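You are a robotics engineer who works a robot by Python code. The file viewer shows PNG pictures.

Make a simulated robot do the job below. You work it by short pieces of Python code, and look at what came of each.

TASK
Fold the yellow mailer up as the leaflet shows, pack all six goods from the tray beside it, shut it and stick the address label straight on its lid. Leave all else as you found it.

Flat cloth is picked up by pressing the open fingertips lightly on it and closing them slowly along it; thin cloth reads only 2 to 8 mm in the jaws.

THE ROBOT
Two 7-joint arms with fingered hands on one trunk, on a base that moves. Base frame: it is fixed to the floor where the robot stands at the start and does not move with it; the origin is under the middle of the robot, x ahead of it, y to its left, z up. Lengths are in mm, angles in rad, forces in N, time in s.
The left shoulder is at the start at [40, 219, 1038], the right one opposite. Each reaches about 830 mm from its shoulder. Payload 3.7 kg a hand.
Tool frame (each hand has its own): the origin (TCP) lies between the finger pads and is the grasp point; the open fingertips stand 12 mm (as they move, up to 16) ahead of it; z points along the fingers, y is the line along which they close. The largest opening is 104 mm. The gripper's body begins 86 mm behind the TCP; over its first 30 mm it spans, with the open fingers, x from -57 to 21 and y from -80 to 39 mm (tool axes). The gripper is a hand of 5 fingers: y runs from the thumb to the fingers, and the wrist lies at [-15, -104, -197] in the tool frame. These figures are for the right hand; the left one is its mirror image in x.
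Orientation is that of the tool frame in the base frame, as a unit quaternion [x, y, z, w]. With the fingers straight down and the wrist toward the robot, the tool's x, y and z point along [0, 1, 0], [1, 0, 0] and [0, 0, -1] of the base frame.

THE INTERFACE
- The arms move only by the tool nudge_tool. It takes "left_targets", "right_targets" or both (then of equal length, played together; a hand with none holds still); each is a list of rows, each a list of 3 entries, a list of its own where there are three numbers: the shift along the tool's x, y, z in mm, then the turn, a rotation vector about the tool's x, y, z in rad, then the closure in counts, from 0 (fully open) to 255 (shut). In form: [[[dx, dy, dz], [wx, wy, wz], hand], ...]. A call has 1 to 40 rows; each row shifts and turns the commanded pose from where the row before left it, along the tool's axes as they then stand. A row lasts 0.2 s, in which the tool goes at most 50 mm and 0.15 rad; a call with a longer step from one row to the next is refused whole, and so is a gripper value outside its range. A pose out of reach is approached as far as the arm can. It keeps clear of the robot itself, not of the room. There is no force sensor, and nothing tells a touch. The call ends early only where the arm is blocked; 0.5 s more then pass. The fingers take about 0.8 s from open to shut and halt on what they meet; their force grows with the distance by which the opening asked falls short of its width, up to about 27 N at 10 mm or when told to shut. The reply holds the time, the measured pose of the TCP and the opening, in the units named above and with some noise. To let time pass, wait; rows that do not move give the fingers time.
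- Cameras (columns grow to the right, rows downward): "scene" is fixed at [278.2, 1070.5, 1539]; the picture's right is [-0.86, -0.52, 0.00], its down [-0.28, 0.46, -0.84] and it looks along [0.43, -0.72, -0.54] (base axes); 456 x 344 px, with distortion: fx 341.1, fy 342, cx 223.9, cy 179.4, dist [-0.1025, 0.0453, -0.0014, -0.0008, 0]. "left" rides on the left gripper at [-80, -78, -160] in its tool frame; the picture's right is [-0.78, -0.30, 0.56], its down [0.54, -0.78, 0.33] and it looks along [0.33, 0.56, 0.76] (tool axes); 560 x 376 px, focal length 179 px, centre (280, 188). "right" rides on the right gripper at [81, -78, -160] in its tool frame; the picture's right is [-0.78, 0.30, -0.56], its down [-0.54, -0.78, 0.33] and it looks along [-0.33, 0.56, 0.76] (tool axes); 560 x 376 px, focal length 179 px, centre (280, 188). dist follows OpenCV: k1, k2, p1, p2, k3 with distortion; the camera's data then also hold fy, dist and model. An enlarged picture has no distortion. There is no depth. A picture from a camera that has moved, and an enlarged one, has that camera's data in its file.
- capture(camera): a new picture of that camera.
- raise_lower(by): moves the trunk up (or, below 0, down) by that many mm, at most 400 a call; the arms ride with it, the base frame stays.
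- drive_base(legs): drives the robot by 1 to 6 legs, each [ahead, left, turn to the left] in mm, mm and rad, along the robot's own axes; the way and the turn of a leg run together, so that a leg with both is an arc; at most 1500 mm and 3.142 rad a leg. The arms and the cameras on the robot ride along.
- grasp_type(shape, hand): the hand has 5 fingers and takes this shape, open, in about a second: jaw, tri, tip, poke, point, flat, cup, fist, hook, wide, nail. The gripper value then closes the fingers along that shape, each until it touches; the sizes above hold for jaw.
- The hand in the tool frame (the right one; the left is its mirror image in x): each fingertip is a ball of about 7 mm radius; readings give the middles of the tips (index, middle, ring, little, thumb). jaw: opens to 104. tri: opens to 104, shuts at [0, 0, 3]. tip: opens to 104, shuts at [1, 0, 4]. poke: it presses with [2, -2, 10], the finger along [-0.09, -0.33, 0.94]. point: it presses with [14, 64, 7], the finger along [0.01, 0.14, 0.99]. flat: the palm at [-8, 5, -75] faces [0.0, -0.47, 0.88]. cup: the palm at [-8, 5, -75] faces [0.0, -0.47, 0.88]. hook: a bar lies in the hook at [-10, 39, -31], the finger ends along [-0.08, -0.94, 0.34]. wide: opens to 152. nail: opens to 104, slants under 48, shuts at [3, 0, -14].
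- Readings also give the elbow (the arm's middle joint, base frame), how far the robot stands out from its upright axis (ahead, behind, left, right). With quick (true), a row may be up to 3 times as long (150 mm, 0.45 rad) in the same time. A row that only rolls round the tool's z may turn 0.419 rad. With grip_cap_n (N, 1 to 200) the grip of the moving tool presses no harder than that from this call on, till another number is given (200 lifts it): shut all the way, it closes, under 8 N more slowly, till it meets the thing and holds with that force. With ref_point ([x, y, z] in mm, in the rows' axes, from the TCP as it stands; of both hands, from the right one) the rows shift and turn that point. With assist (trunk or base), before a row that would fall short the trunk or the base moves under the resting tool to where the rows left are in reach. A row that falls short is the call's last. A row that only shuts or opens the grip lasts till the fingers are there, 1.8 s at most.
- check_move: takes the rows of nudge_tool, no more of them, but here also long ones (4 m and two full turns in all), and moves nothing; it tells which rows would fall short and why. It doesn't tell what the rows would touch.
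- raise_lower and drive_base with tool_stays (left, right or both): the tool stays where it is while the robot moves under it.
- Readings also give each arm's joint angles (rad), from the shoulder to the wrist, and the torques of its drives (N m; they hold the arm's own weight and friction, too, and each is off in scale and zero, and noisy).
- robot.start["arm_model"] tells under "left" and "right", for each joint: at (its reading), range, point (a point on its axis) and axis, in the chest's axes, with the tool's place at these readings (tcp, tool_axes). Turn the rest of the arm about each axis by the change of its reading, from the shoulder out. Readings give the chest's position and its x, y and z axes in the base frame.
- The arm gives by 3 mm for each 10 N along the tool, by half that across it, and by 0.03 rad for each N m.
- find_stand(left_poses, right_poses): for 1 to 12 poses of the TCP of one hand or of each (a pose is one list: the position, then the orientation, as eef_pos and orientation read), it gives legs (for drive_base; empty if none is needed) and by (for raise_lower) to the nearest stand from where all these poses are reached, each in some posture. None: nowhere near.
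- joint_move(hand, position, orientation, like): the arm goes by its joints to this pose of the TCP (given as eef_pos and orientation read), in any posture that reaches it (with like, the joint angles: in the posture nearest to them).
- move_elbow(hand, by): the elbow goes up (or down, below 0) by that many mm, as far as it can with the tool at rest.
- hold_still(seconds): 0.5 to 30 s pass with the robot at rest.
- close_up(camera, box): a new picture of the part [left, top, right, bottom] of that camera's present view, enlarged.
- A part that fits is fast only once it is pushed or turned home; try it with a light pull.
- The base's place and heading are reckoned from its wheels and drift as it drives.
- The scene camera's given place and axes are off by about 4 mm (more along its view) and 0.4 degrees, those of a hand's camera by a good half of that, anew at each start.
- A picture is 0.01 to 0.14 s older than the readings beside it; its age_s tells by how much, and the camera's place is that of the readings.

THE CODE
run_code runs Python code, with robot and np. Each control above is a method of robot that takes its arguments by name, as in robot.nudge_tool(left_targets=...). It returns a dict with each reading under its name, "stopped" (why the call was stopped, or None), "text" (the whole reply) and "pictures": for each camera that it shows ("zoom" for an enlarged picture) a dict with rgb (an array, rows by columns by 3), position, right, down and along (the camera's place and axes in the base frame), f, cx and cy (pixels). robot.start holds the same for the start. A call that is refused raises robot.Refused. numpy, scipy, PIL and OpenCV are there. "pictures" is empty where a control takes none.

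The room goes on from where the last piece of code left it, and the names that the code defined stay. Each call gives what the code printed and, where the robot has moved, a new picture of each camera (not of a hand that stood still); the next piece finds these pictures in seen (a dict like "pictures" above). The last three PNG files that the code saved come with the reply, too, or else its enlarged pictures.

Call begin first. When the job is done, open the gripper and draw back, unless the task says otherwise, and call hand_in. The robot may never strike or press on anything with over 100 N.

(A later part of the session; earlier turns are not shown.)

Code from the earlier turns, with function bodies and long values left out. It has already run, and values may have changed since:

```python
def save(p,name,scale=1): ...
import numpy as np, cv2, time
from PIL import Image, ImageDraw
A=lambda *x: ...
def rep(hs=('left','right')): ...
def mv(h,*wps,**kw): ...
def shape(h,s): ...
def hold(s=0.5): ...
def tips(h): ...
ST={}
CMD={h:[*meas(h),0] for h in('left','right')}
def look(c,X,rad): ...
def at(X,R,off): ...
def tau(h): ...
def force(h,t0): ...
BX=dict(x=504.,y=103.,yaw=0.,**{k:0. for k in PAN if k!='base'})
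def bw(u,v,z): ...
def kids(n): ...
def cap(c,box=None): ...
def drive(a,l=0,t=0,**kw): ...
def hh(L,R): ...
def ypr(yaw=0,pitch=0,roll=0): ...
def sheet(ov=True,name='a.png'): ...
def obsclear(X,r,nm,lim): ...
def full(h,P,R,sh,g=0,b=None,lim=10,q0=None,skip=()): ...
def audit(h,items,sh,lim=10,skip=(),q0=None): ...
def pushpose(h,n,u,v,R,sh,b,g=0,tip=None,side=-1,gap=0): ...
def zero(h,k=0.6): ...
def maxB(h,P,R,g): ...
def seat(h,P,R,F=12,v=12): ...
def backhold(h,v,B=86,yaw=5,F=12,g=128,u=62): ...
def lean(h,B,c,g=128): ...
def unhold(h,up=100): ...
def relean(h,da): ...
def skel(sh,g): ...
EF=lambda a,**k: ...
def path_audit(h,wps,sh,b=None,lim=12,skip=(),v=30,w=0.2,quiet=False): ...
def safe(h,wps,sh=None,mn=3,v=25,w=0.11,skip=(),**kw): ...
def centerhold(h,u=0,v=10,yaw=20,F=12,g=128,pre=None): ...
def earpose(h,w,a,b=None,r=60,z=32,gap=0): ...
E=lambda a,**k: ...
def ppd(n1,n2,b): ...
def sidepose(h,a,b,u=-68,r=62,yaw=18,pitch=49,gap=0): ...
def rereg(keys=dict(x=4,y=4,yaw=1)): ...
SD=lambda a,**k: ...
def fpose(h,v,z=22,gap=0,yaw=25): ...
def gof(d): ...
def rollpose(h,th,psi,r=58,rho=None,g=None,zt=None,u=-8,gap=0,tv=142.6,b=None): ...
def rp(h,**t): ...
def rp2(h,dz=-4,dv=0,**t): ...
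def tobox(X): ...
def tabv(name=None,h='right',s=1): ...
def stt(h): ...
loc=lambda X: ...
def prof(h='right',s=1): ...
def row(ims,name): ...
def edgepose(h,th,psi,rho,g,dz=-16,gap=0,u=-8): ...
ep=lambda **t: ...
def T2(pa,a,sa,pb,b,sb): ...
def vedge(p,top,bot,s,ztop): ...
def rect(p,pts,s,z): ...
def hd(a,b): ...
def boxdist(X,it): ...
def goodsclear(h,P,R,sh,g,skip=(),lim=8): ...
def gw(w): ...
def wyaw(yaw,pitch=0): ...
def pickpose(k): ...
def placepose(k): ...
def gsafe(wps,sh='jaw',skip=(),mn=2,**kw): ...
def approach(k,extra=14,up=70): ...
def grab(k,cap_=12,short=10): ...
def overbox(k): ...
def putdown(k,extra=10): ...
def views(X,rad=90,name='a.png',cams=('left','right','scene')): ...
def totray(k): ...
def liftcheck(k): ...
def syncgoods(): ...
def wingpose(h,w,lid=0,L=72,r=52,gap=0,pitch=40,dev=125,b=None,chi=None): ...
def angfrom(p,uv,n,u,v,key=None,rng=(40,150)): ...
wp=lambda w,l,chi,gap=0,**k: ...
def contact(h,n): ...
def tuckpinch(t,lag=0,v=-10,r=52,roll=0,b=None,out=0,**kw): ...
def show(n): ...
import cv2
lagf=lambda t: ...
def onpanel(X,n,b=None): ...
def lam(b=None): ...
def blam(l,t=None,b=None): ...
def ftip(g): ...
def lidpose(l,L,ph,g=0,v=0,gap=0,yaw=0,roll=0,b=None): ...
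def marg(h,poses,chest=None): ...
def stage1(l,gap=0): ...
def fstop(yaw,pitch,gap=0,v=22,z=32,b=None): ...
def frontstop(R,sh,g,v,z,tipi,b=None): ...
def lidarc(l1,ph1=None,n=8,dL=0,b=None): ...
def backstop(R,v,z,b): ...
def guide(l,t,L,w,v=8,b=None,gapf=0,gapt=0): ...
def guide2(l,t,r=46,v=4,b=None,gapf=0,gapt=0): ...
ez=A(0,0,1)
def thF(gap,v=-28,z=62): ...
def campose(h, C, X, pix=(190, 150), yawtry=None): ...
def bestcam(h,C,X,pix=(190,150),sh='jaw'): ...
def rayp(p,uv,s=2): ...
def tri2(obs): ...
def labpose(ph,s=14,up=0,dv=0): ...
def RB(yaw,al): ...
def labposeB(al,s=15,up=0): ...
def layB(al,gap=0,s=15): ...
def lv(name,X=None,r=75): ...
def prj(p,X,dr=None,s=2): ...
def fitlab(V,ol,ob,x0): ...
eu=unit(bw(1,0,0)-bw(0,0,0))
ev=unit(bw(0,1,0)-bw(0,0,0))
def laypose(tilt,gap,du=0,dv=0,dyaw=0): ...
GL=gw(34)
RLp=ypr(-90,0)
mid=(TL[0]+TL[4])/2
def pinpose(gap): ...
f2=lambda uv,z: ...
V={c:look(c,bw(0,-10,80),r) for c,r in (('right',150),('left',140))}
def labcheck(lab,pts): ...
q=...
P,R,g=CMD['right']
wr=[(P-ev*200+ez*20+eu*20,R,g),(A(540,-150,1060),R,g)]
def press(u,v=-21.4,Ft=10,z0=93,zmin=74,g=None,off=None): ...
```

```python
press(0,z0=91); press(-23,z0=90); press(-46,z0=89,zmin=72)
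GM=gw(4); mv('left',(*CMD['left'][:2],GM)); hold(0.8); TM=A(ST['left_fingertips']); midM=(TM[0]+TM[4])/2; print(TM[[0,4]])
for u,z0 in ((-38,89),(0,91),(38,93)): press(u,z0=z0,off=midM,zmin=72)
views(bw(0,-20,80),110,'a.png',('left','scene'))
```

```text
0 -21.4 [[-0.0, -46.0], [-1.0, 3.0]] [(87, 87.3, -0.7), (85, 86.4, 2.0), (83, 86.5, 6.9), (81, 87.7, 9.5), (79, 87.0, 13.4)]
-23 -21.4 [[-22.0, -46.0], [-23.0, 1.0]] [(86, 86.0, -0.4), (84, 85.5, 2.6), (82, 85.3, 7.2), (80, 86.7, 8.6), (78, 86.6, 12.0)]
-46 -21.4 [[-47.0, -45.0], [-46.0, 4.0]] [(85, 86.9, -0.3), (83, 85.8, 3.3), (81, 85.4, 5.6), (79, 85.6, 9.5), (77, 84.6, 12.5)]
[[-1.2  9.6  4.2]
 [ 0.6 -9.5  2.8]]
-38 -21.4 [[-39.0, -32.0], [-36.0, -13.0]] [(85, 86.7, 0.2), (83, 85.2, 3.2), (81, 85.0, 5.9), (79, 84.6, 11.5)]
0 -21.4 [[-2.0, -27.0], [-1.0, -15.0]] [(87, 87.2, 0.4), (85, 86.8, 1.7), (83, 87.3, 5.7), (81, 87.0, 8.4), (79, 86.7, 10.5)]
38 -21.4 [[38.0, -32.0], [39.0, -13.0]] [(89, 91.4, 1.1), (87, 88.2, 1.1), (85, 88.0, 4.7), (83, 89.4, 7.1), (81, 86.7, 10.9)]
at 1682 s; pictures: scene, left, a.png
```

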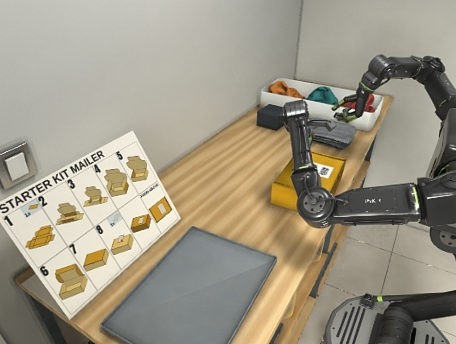

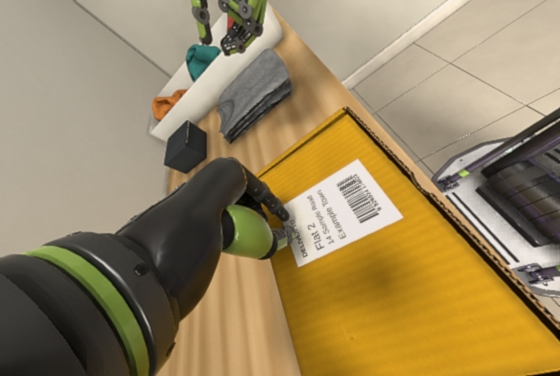

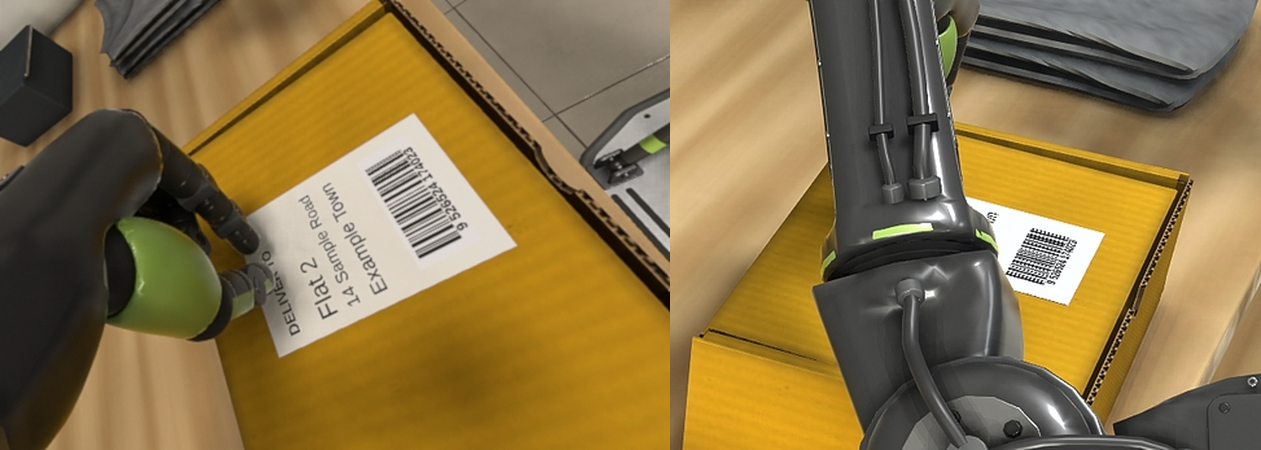

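```python
def labpix():
    p=cap('scene',[285,145,350,194]); return p
X=lambda u,z,v=-21.4:(at(bw(u,v,z),RLp,midM),RLp,GM)
pa=labpix()
mv('left',X(30,100),X(30,91),v=8); hold(); t=tau('left'); mv('left',X(30,85),v=3); hold(); print(force('left',t)[:3].round(1))
mv('left',X(20,84.7),v=4); hold(); print(force('left',t)[:3].round(1),tobox(tips('left')[[0,4]]).round(1).tolist())
pb=labpix()
row([Image.fromarray(p['rgb']).resize((912,688),Image.LANCZOS) for p in (pa,pb)],'a.png')
```

```text
[-0.1 -0.   3.1]
[0.  0.1 4.8] [[18.9, -31.0, 87.0], [20.8, -11.7, 87.7]]
at 1686 s; pictures: scene, left, a.png
```

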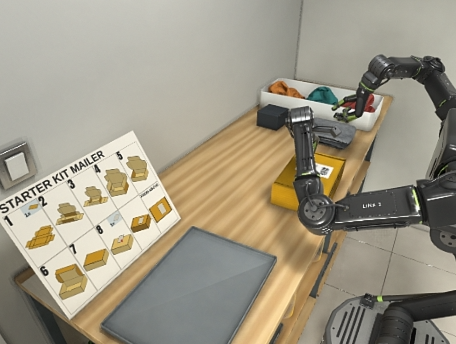

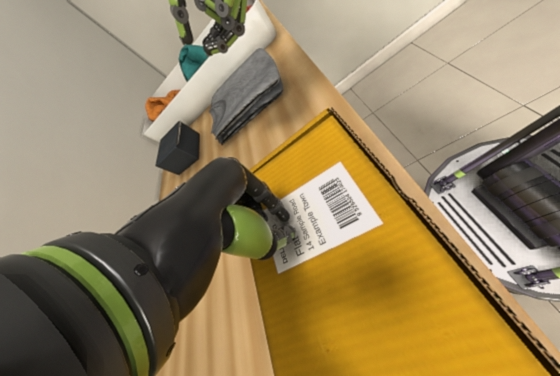

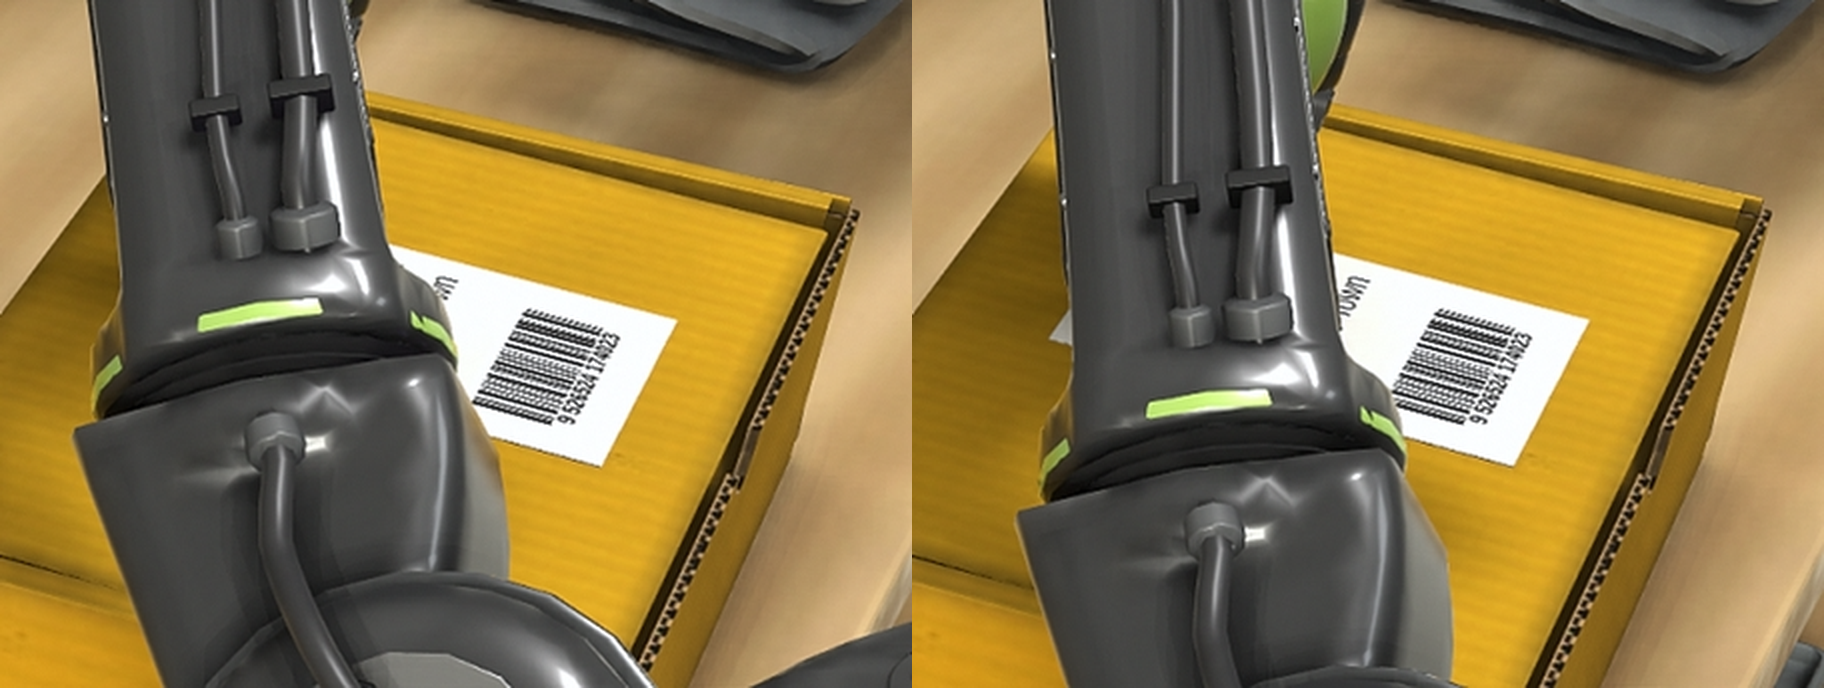

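```python
mv('left',X(20,110),X(20,170,60),v=20)
shape('left','flat'); hold(1.5); TF=A(ST['left_fingertips']); print(TF)
Rf=ypr(-90,18); offF=TF[1]
XF=lambda u,v,z:(at(bw(u,v,z),Rf,offF),Rf,0)
print(tobox(XF(0,-35,87)[0]+Rf.apply(TF)).round(1))
audit('left',[('f',*XF(0,-35,87),BX)],'flat',lim=15)
safe('left',[XF(0,-20,140),XF(0,-35,96)],sh='flat',mn=3,v=20); zero('left'); mv('left',XF(0,-35,91),v=4); hold(); t=tau('left'); z=90
while z>76:
    z-=2; mv('left',XF(0,-35,z),v=3); hold(); F=force('left',t)[:3]; print(z,F.round(1),tobox(tips('left'))[:3,2].round(1))
    if F[2]>2.5: break
pa=labpix(); la=look('left',bw(0,-20,80),110)
mv('left',XF(7,-35,z),v=3); hold(); print(force('left',t)[:3].round(1),tobox(tips('left'))[:3].round(1).tolist())
pb=labpix(); lb=look('left',bw(0,-20,80),110)
row([Image.fromarray(p['rgb']).resize((912,688),Image.LANCZOS) for p in (pa,pb)],'a.png'); row([Image.fromarray(p['rgb']).resize((840,564),Image.LANCZOS) for p in (la,lb)],'b.png')
```

```text
[[-12.1  95.9 -25.2]
 [ 10.8 105.9 -18.9]
 [ 33.7  97.  -24.7]
 [ 54.8  76.3 -36.4]
 [-40.4  56.4 -47.1]]
[[-22.9 -23.5  89.9]
 [  0.  -35.   87. ]
 [ 22.9 -24.7  89.8]
 [ 44.   -1.4  94.5]
 [-51.2  20.8  98.5]]
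f OK m0.64 el1.87 lid:-2(ring3)
left path: ikerr 0.000 margin 0.35 {'lid': (7, 'ring3')}
88 [-0.6  0.5  1.3] [91.4 88.4 91.2]
86 [-0.2  0.2  0.7] [88.5 85.5 88.3]
84 [0.1 0.4 1.5] [86.5 84.1 86.3]
82 [-0.4  1.3  3.2] [85.2 83.9 85. ]
[-0.9 -0.4  3.3] [[-15.6, -23.3, 85.9], [6.3, -33.7, 84.0], [28.0, -24.7, 84.6]]
at 1701 s; pictures: scene, left, a.png, b.png
```

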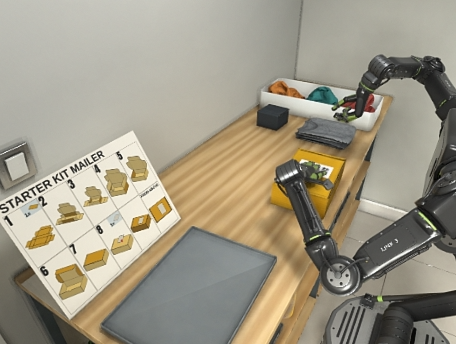

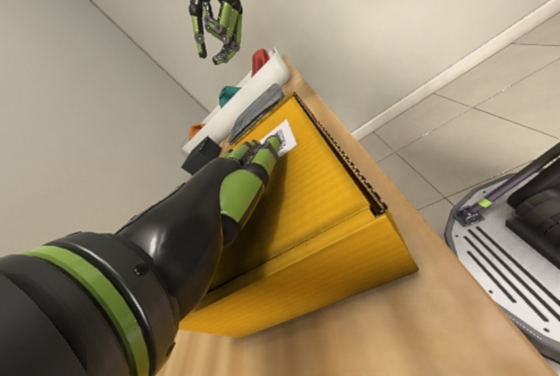

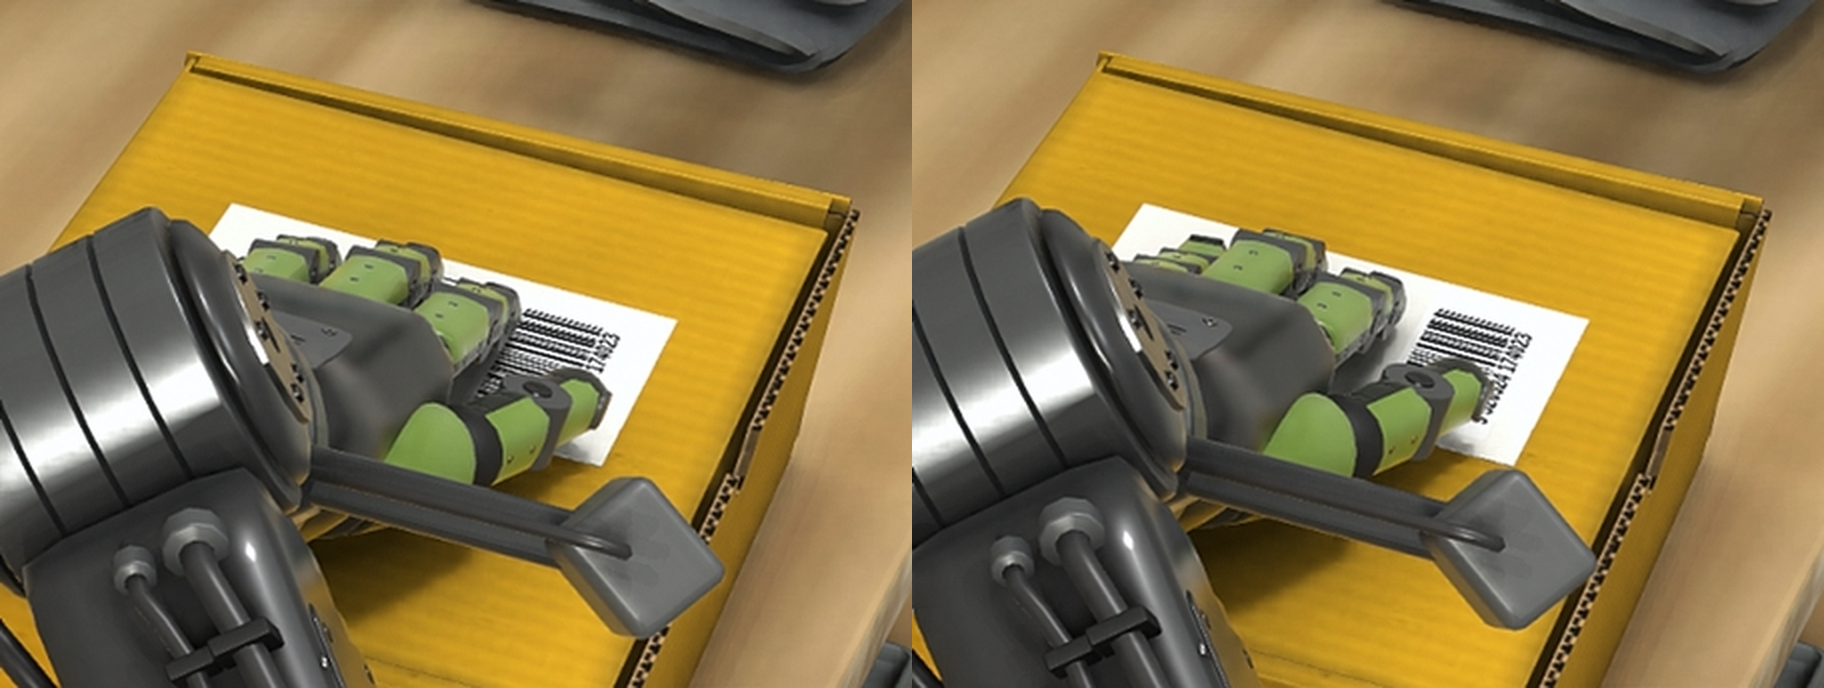

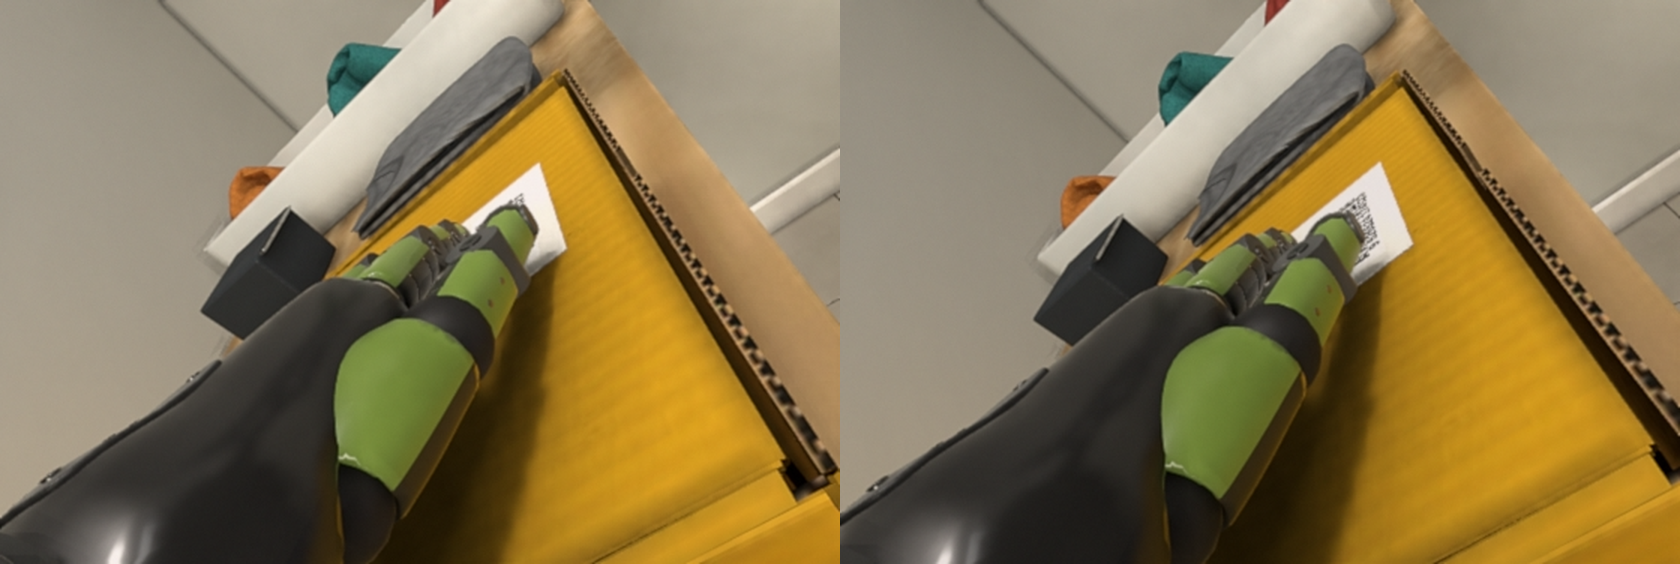

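```python
while z>72:
    z-=2; mv('left',XF(7,-35,z),v=3); hold(); F=force('left',t)[:3]; print(z,F.round(1))
    if F[2]>11: break
hold(2.0)
mv('left',XF(7,-35,100),v=6); safe('left',[XF(7,30,150),(A(520,380,1060),ypr(-70,15),0)],sh='flat',mn=5,v=30)
shape('left','jaw'); hold(1.0)
P,R,g=CMD['right']
mv('right',(P,R,0)); 
safe('right',[(A(500,120,1080),R,0)],sh='jaw',mn=20,v=30) if hh((*CMD['left'][:2],'jaw',0),(A(500,120,1080),R,'jaw',0))[0]>40 else print('skip')
hold(3)
V={c:look(c,bw(0,0,60),r) for c,r in (('right',175),('left',175),('scene',175))}
for c,n in zip(V,'abc'): save(V[c],n+'.png',2)
```

```text
80 [-0.6 -0.2  4. ]
78 [ 0.6 -1.7  5.7]
76 [ 1.7 -1.6  8.1]
74 [0.7 0.2 9.5]
72 [ 2.4 -0.8 11.2]
left path: ikerr 0.000 margin 0.40 {}
right path: ikerr 0.000 margin 0.31 {}
at 1723 s; pictures: scene, right, left, a.png, b.png, c.png
```

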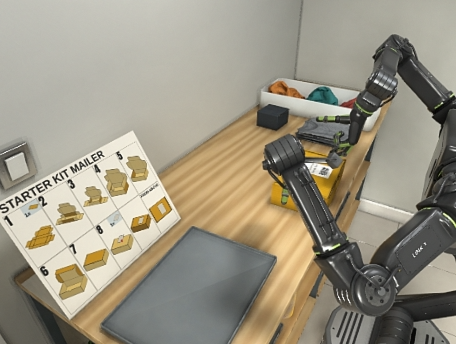

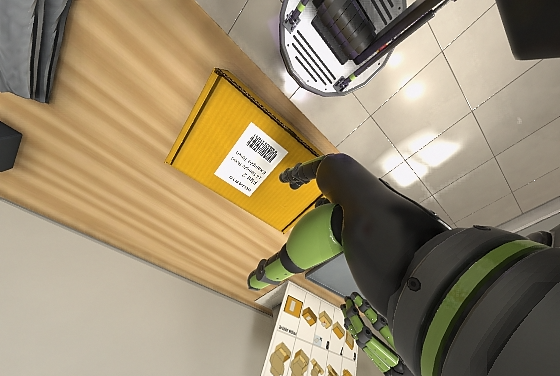

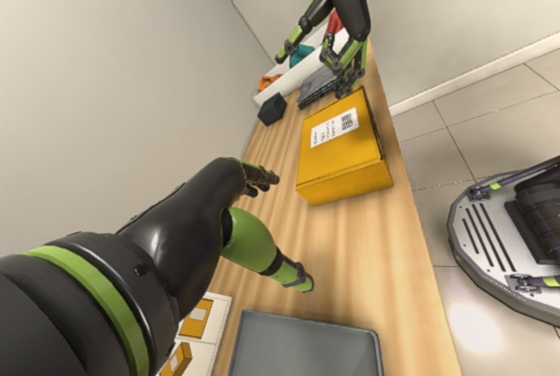

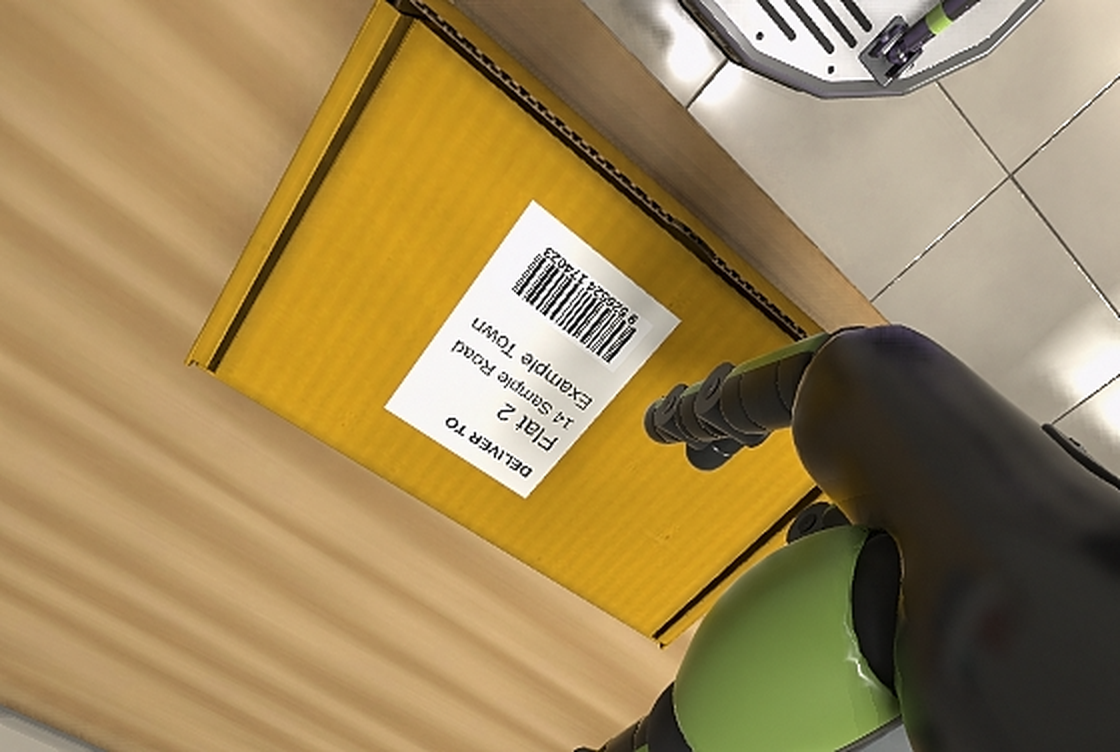

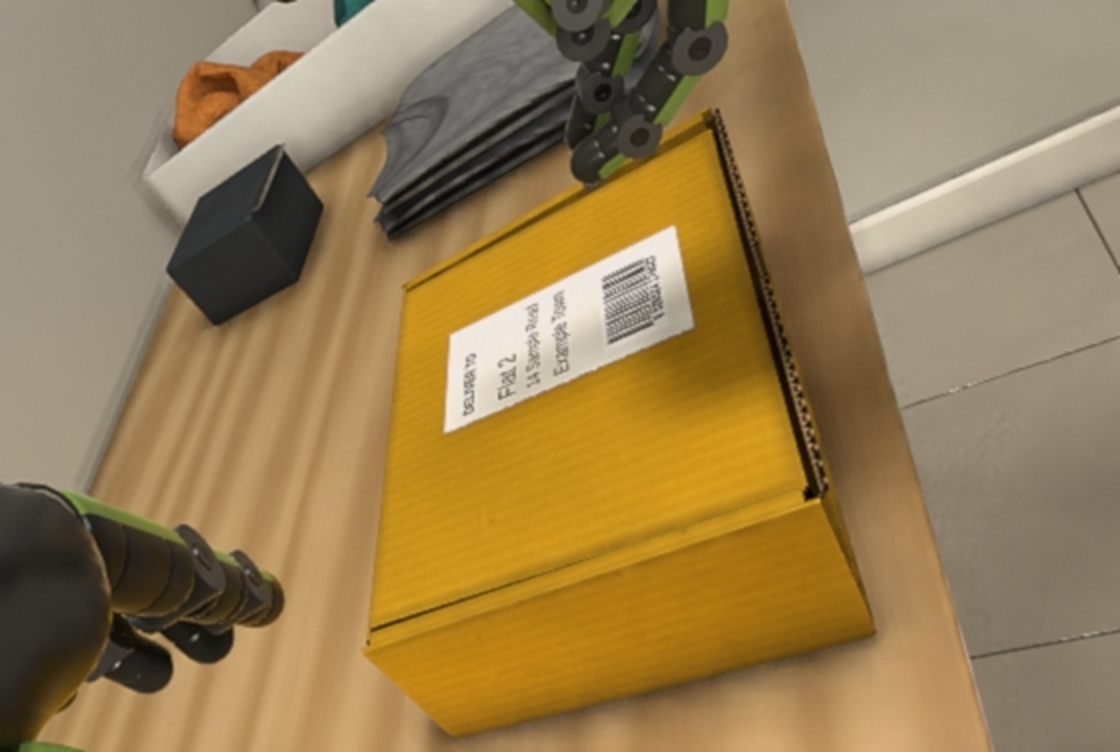

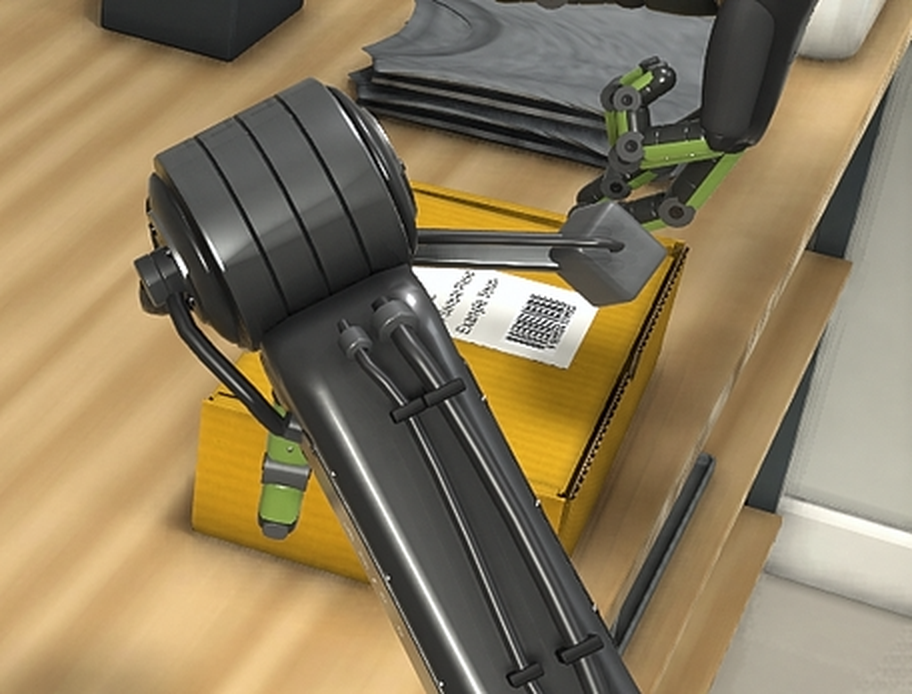

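```python
P,R,g=CMD['right']
safe('right',[(A(540,-150,1100),R,0)],sh='jaw',mn=20,v=30)
shape('right','jaw'); hold(1.0)
drive(-260); hold(15); rep()
p=cap('scene'); s0=robot.start['pictures']['scene']
row([Image.fromarray(q_['rgb']).resize((912,688),Image.LANCZOS) for q_ in (s0,p)],'a.png')
save(look('scene',bw(0,0,50),150),'b.png',2)
```

```text
right path: ikerr 0.000 margin 0.36 {}
drive None [-172.0, 95.3, 0.006]
L [ 256.4  382.7 1057.6] err [ 0.3  0.  -0.1] [0. 0. 0.] w 103.5 q [ 0.86  1.06 -0.2   1.77  1.91 -1.59 -0.54]
R [ 278.8 -147.8 1100.9] err [ 0.3  0.  -0.1] [ 0.   0.  -0.1] w 102.1 q [ 2.19  1.05 -1.65  2.12 -1.44  1.58  1.  ]
at 1745 s; pictures: scene, right, left, a.png, b.png
```

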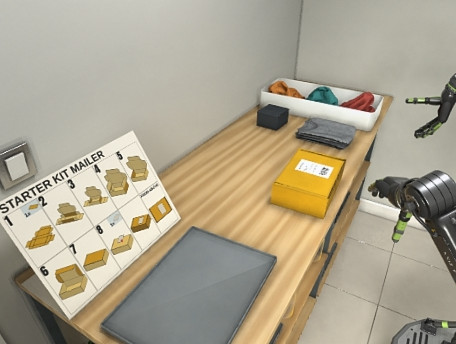

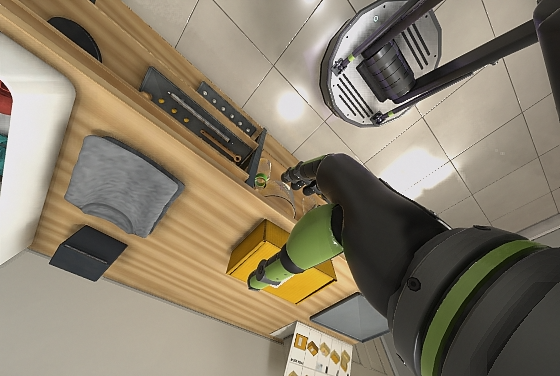

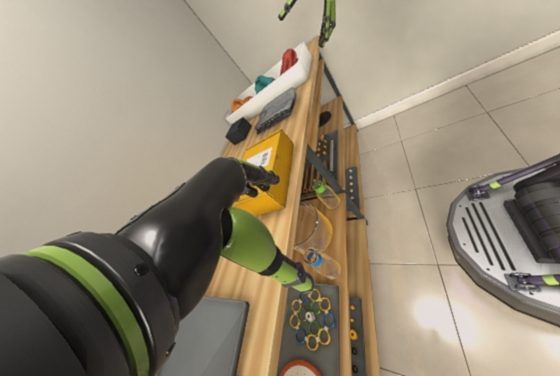

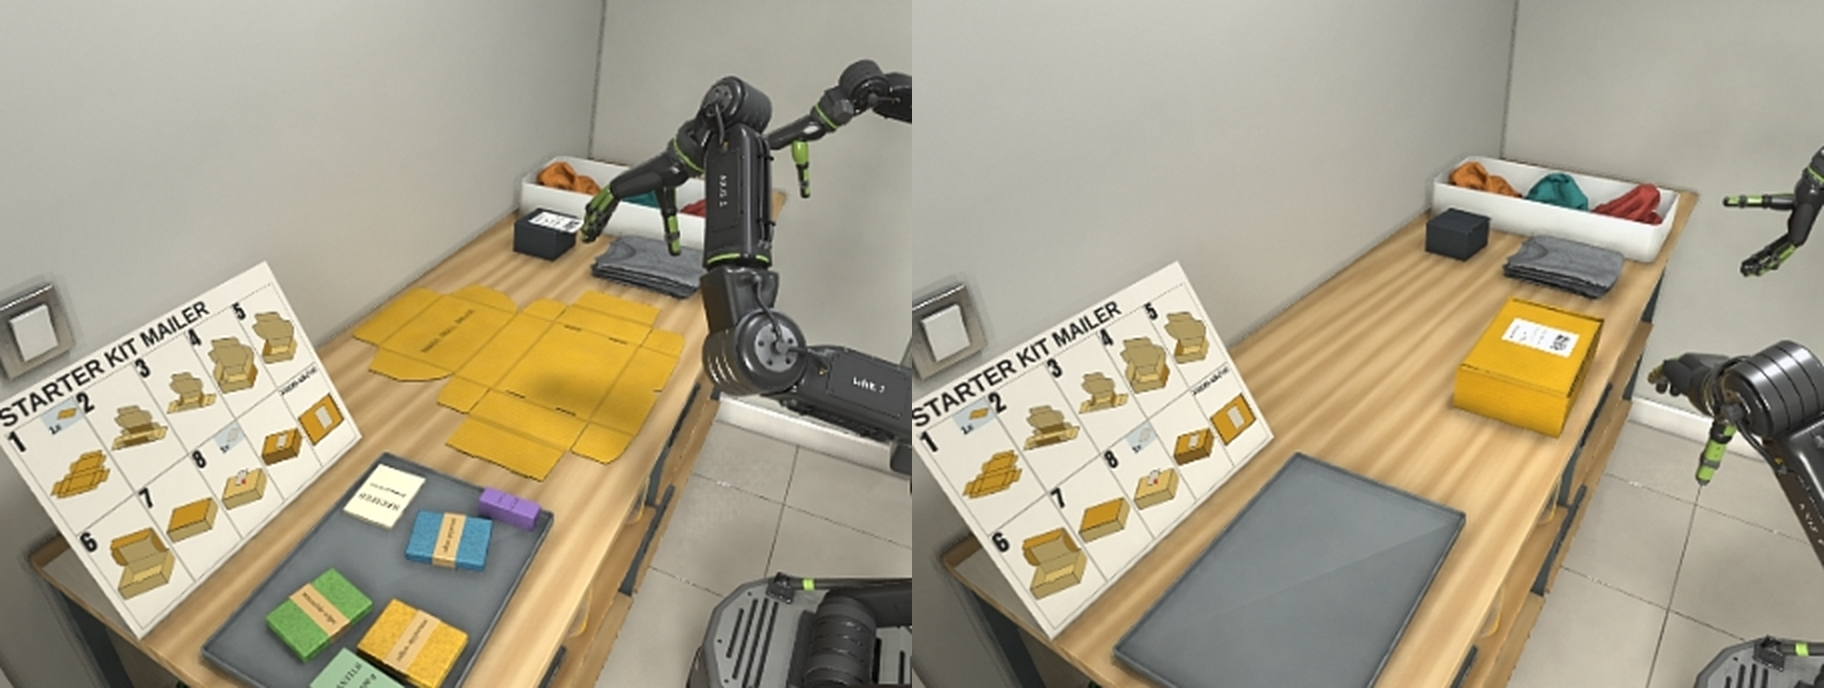

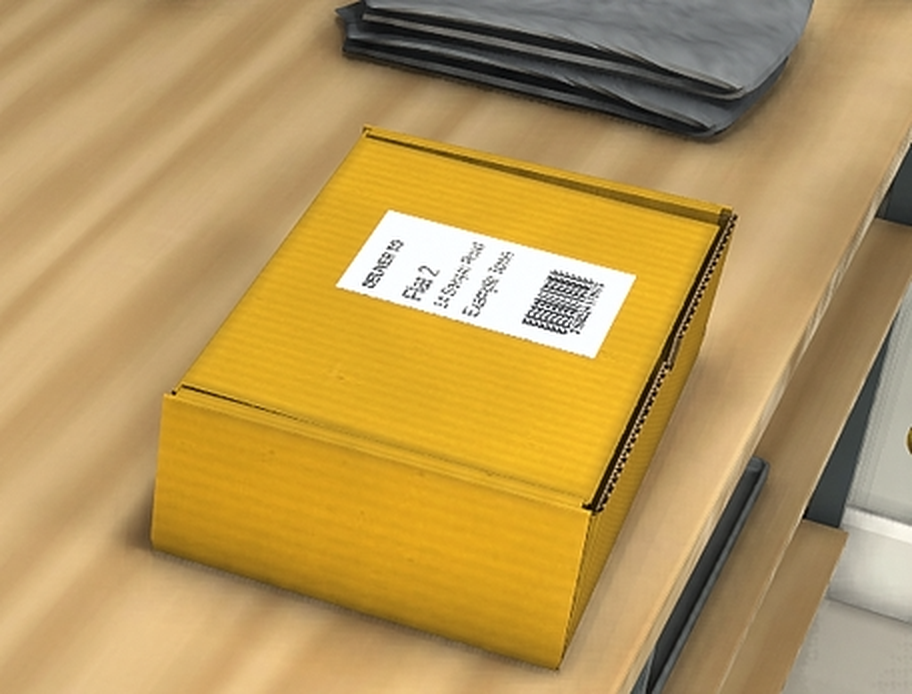

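Request:
hand_in()

```text
Handed in.
```

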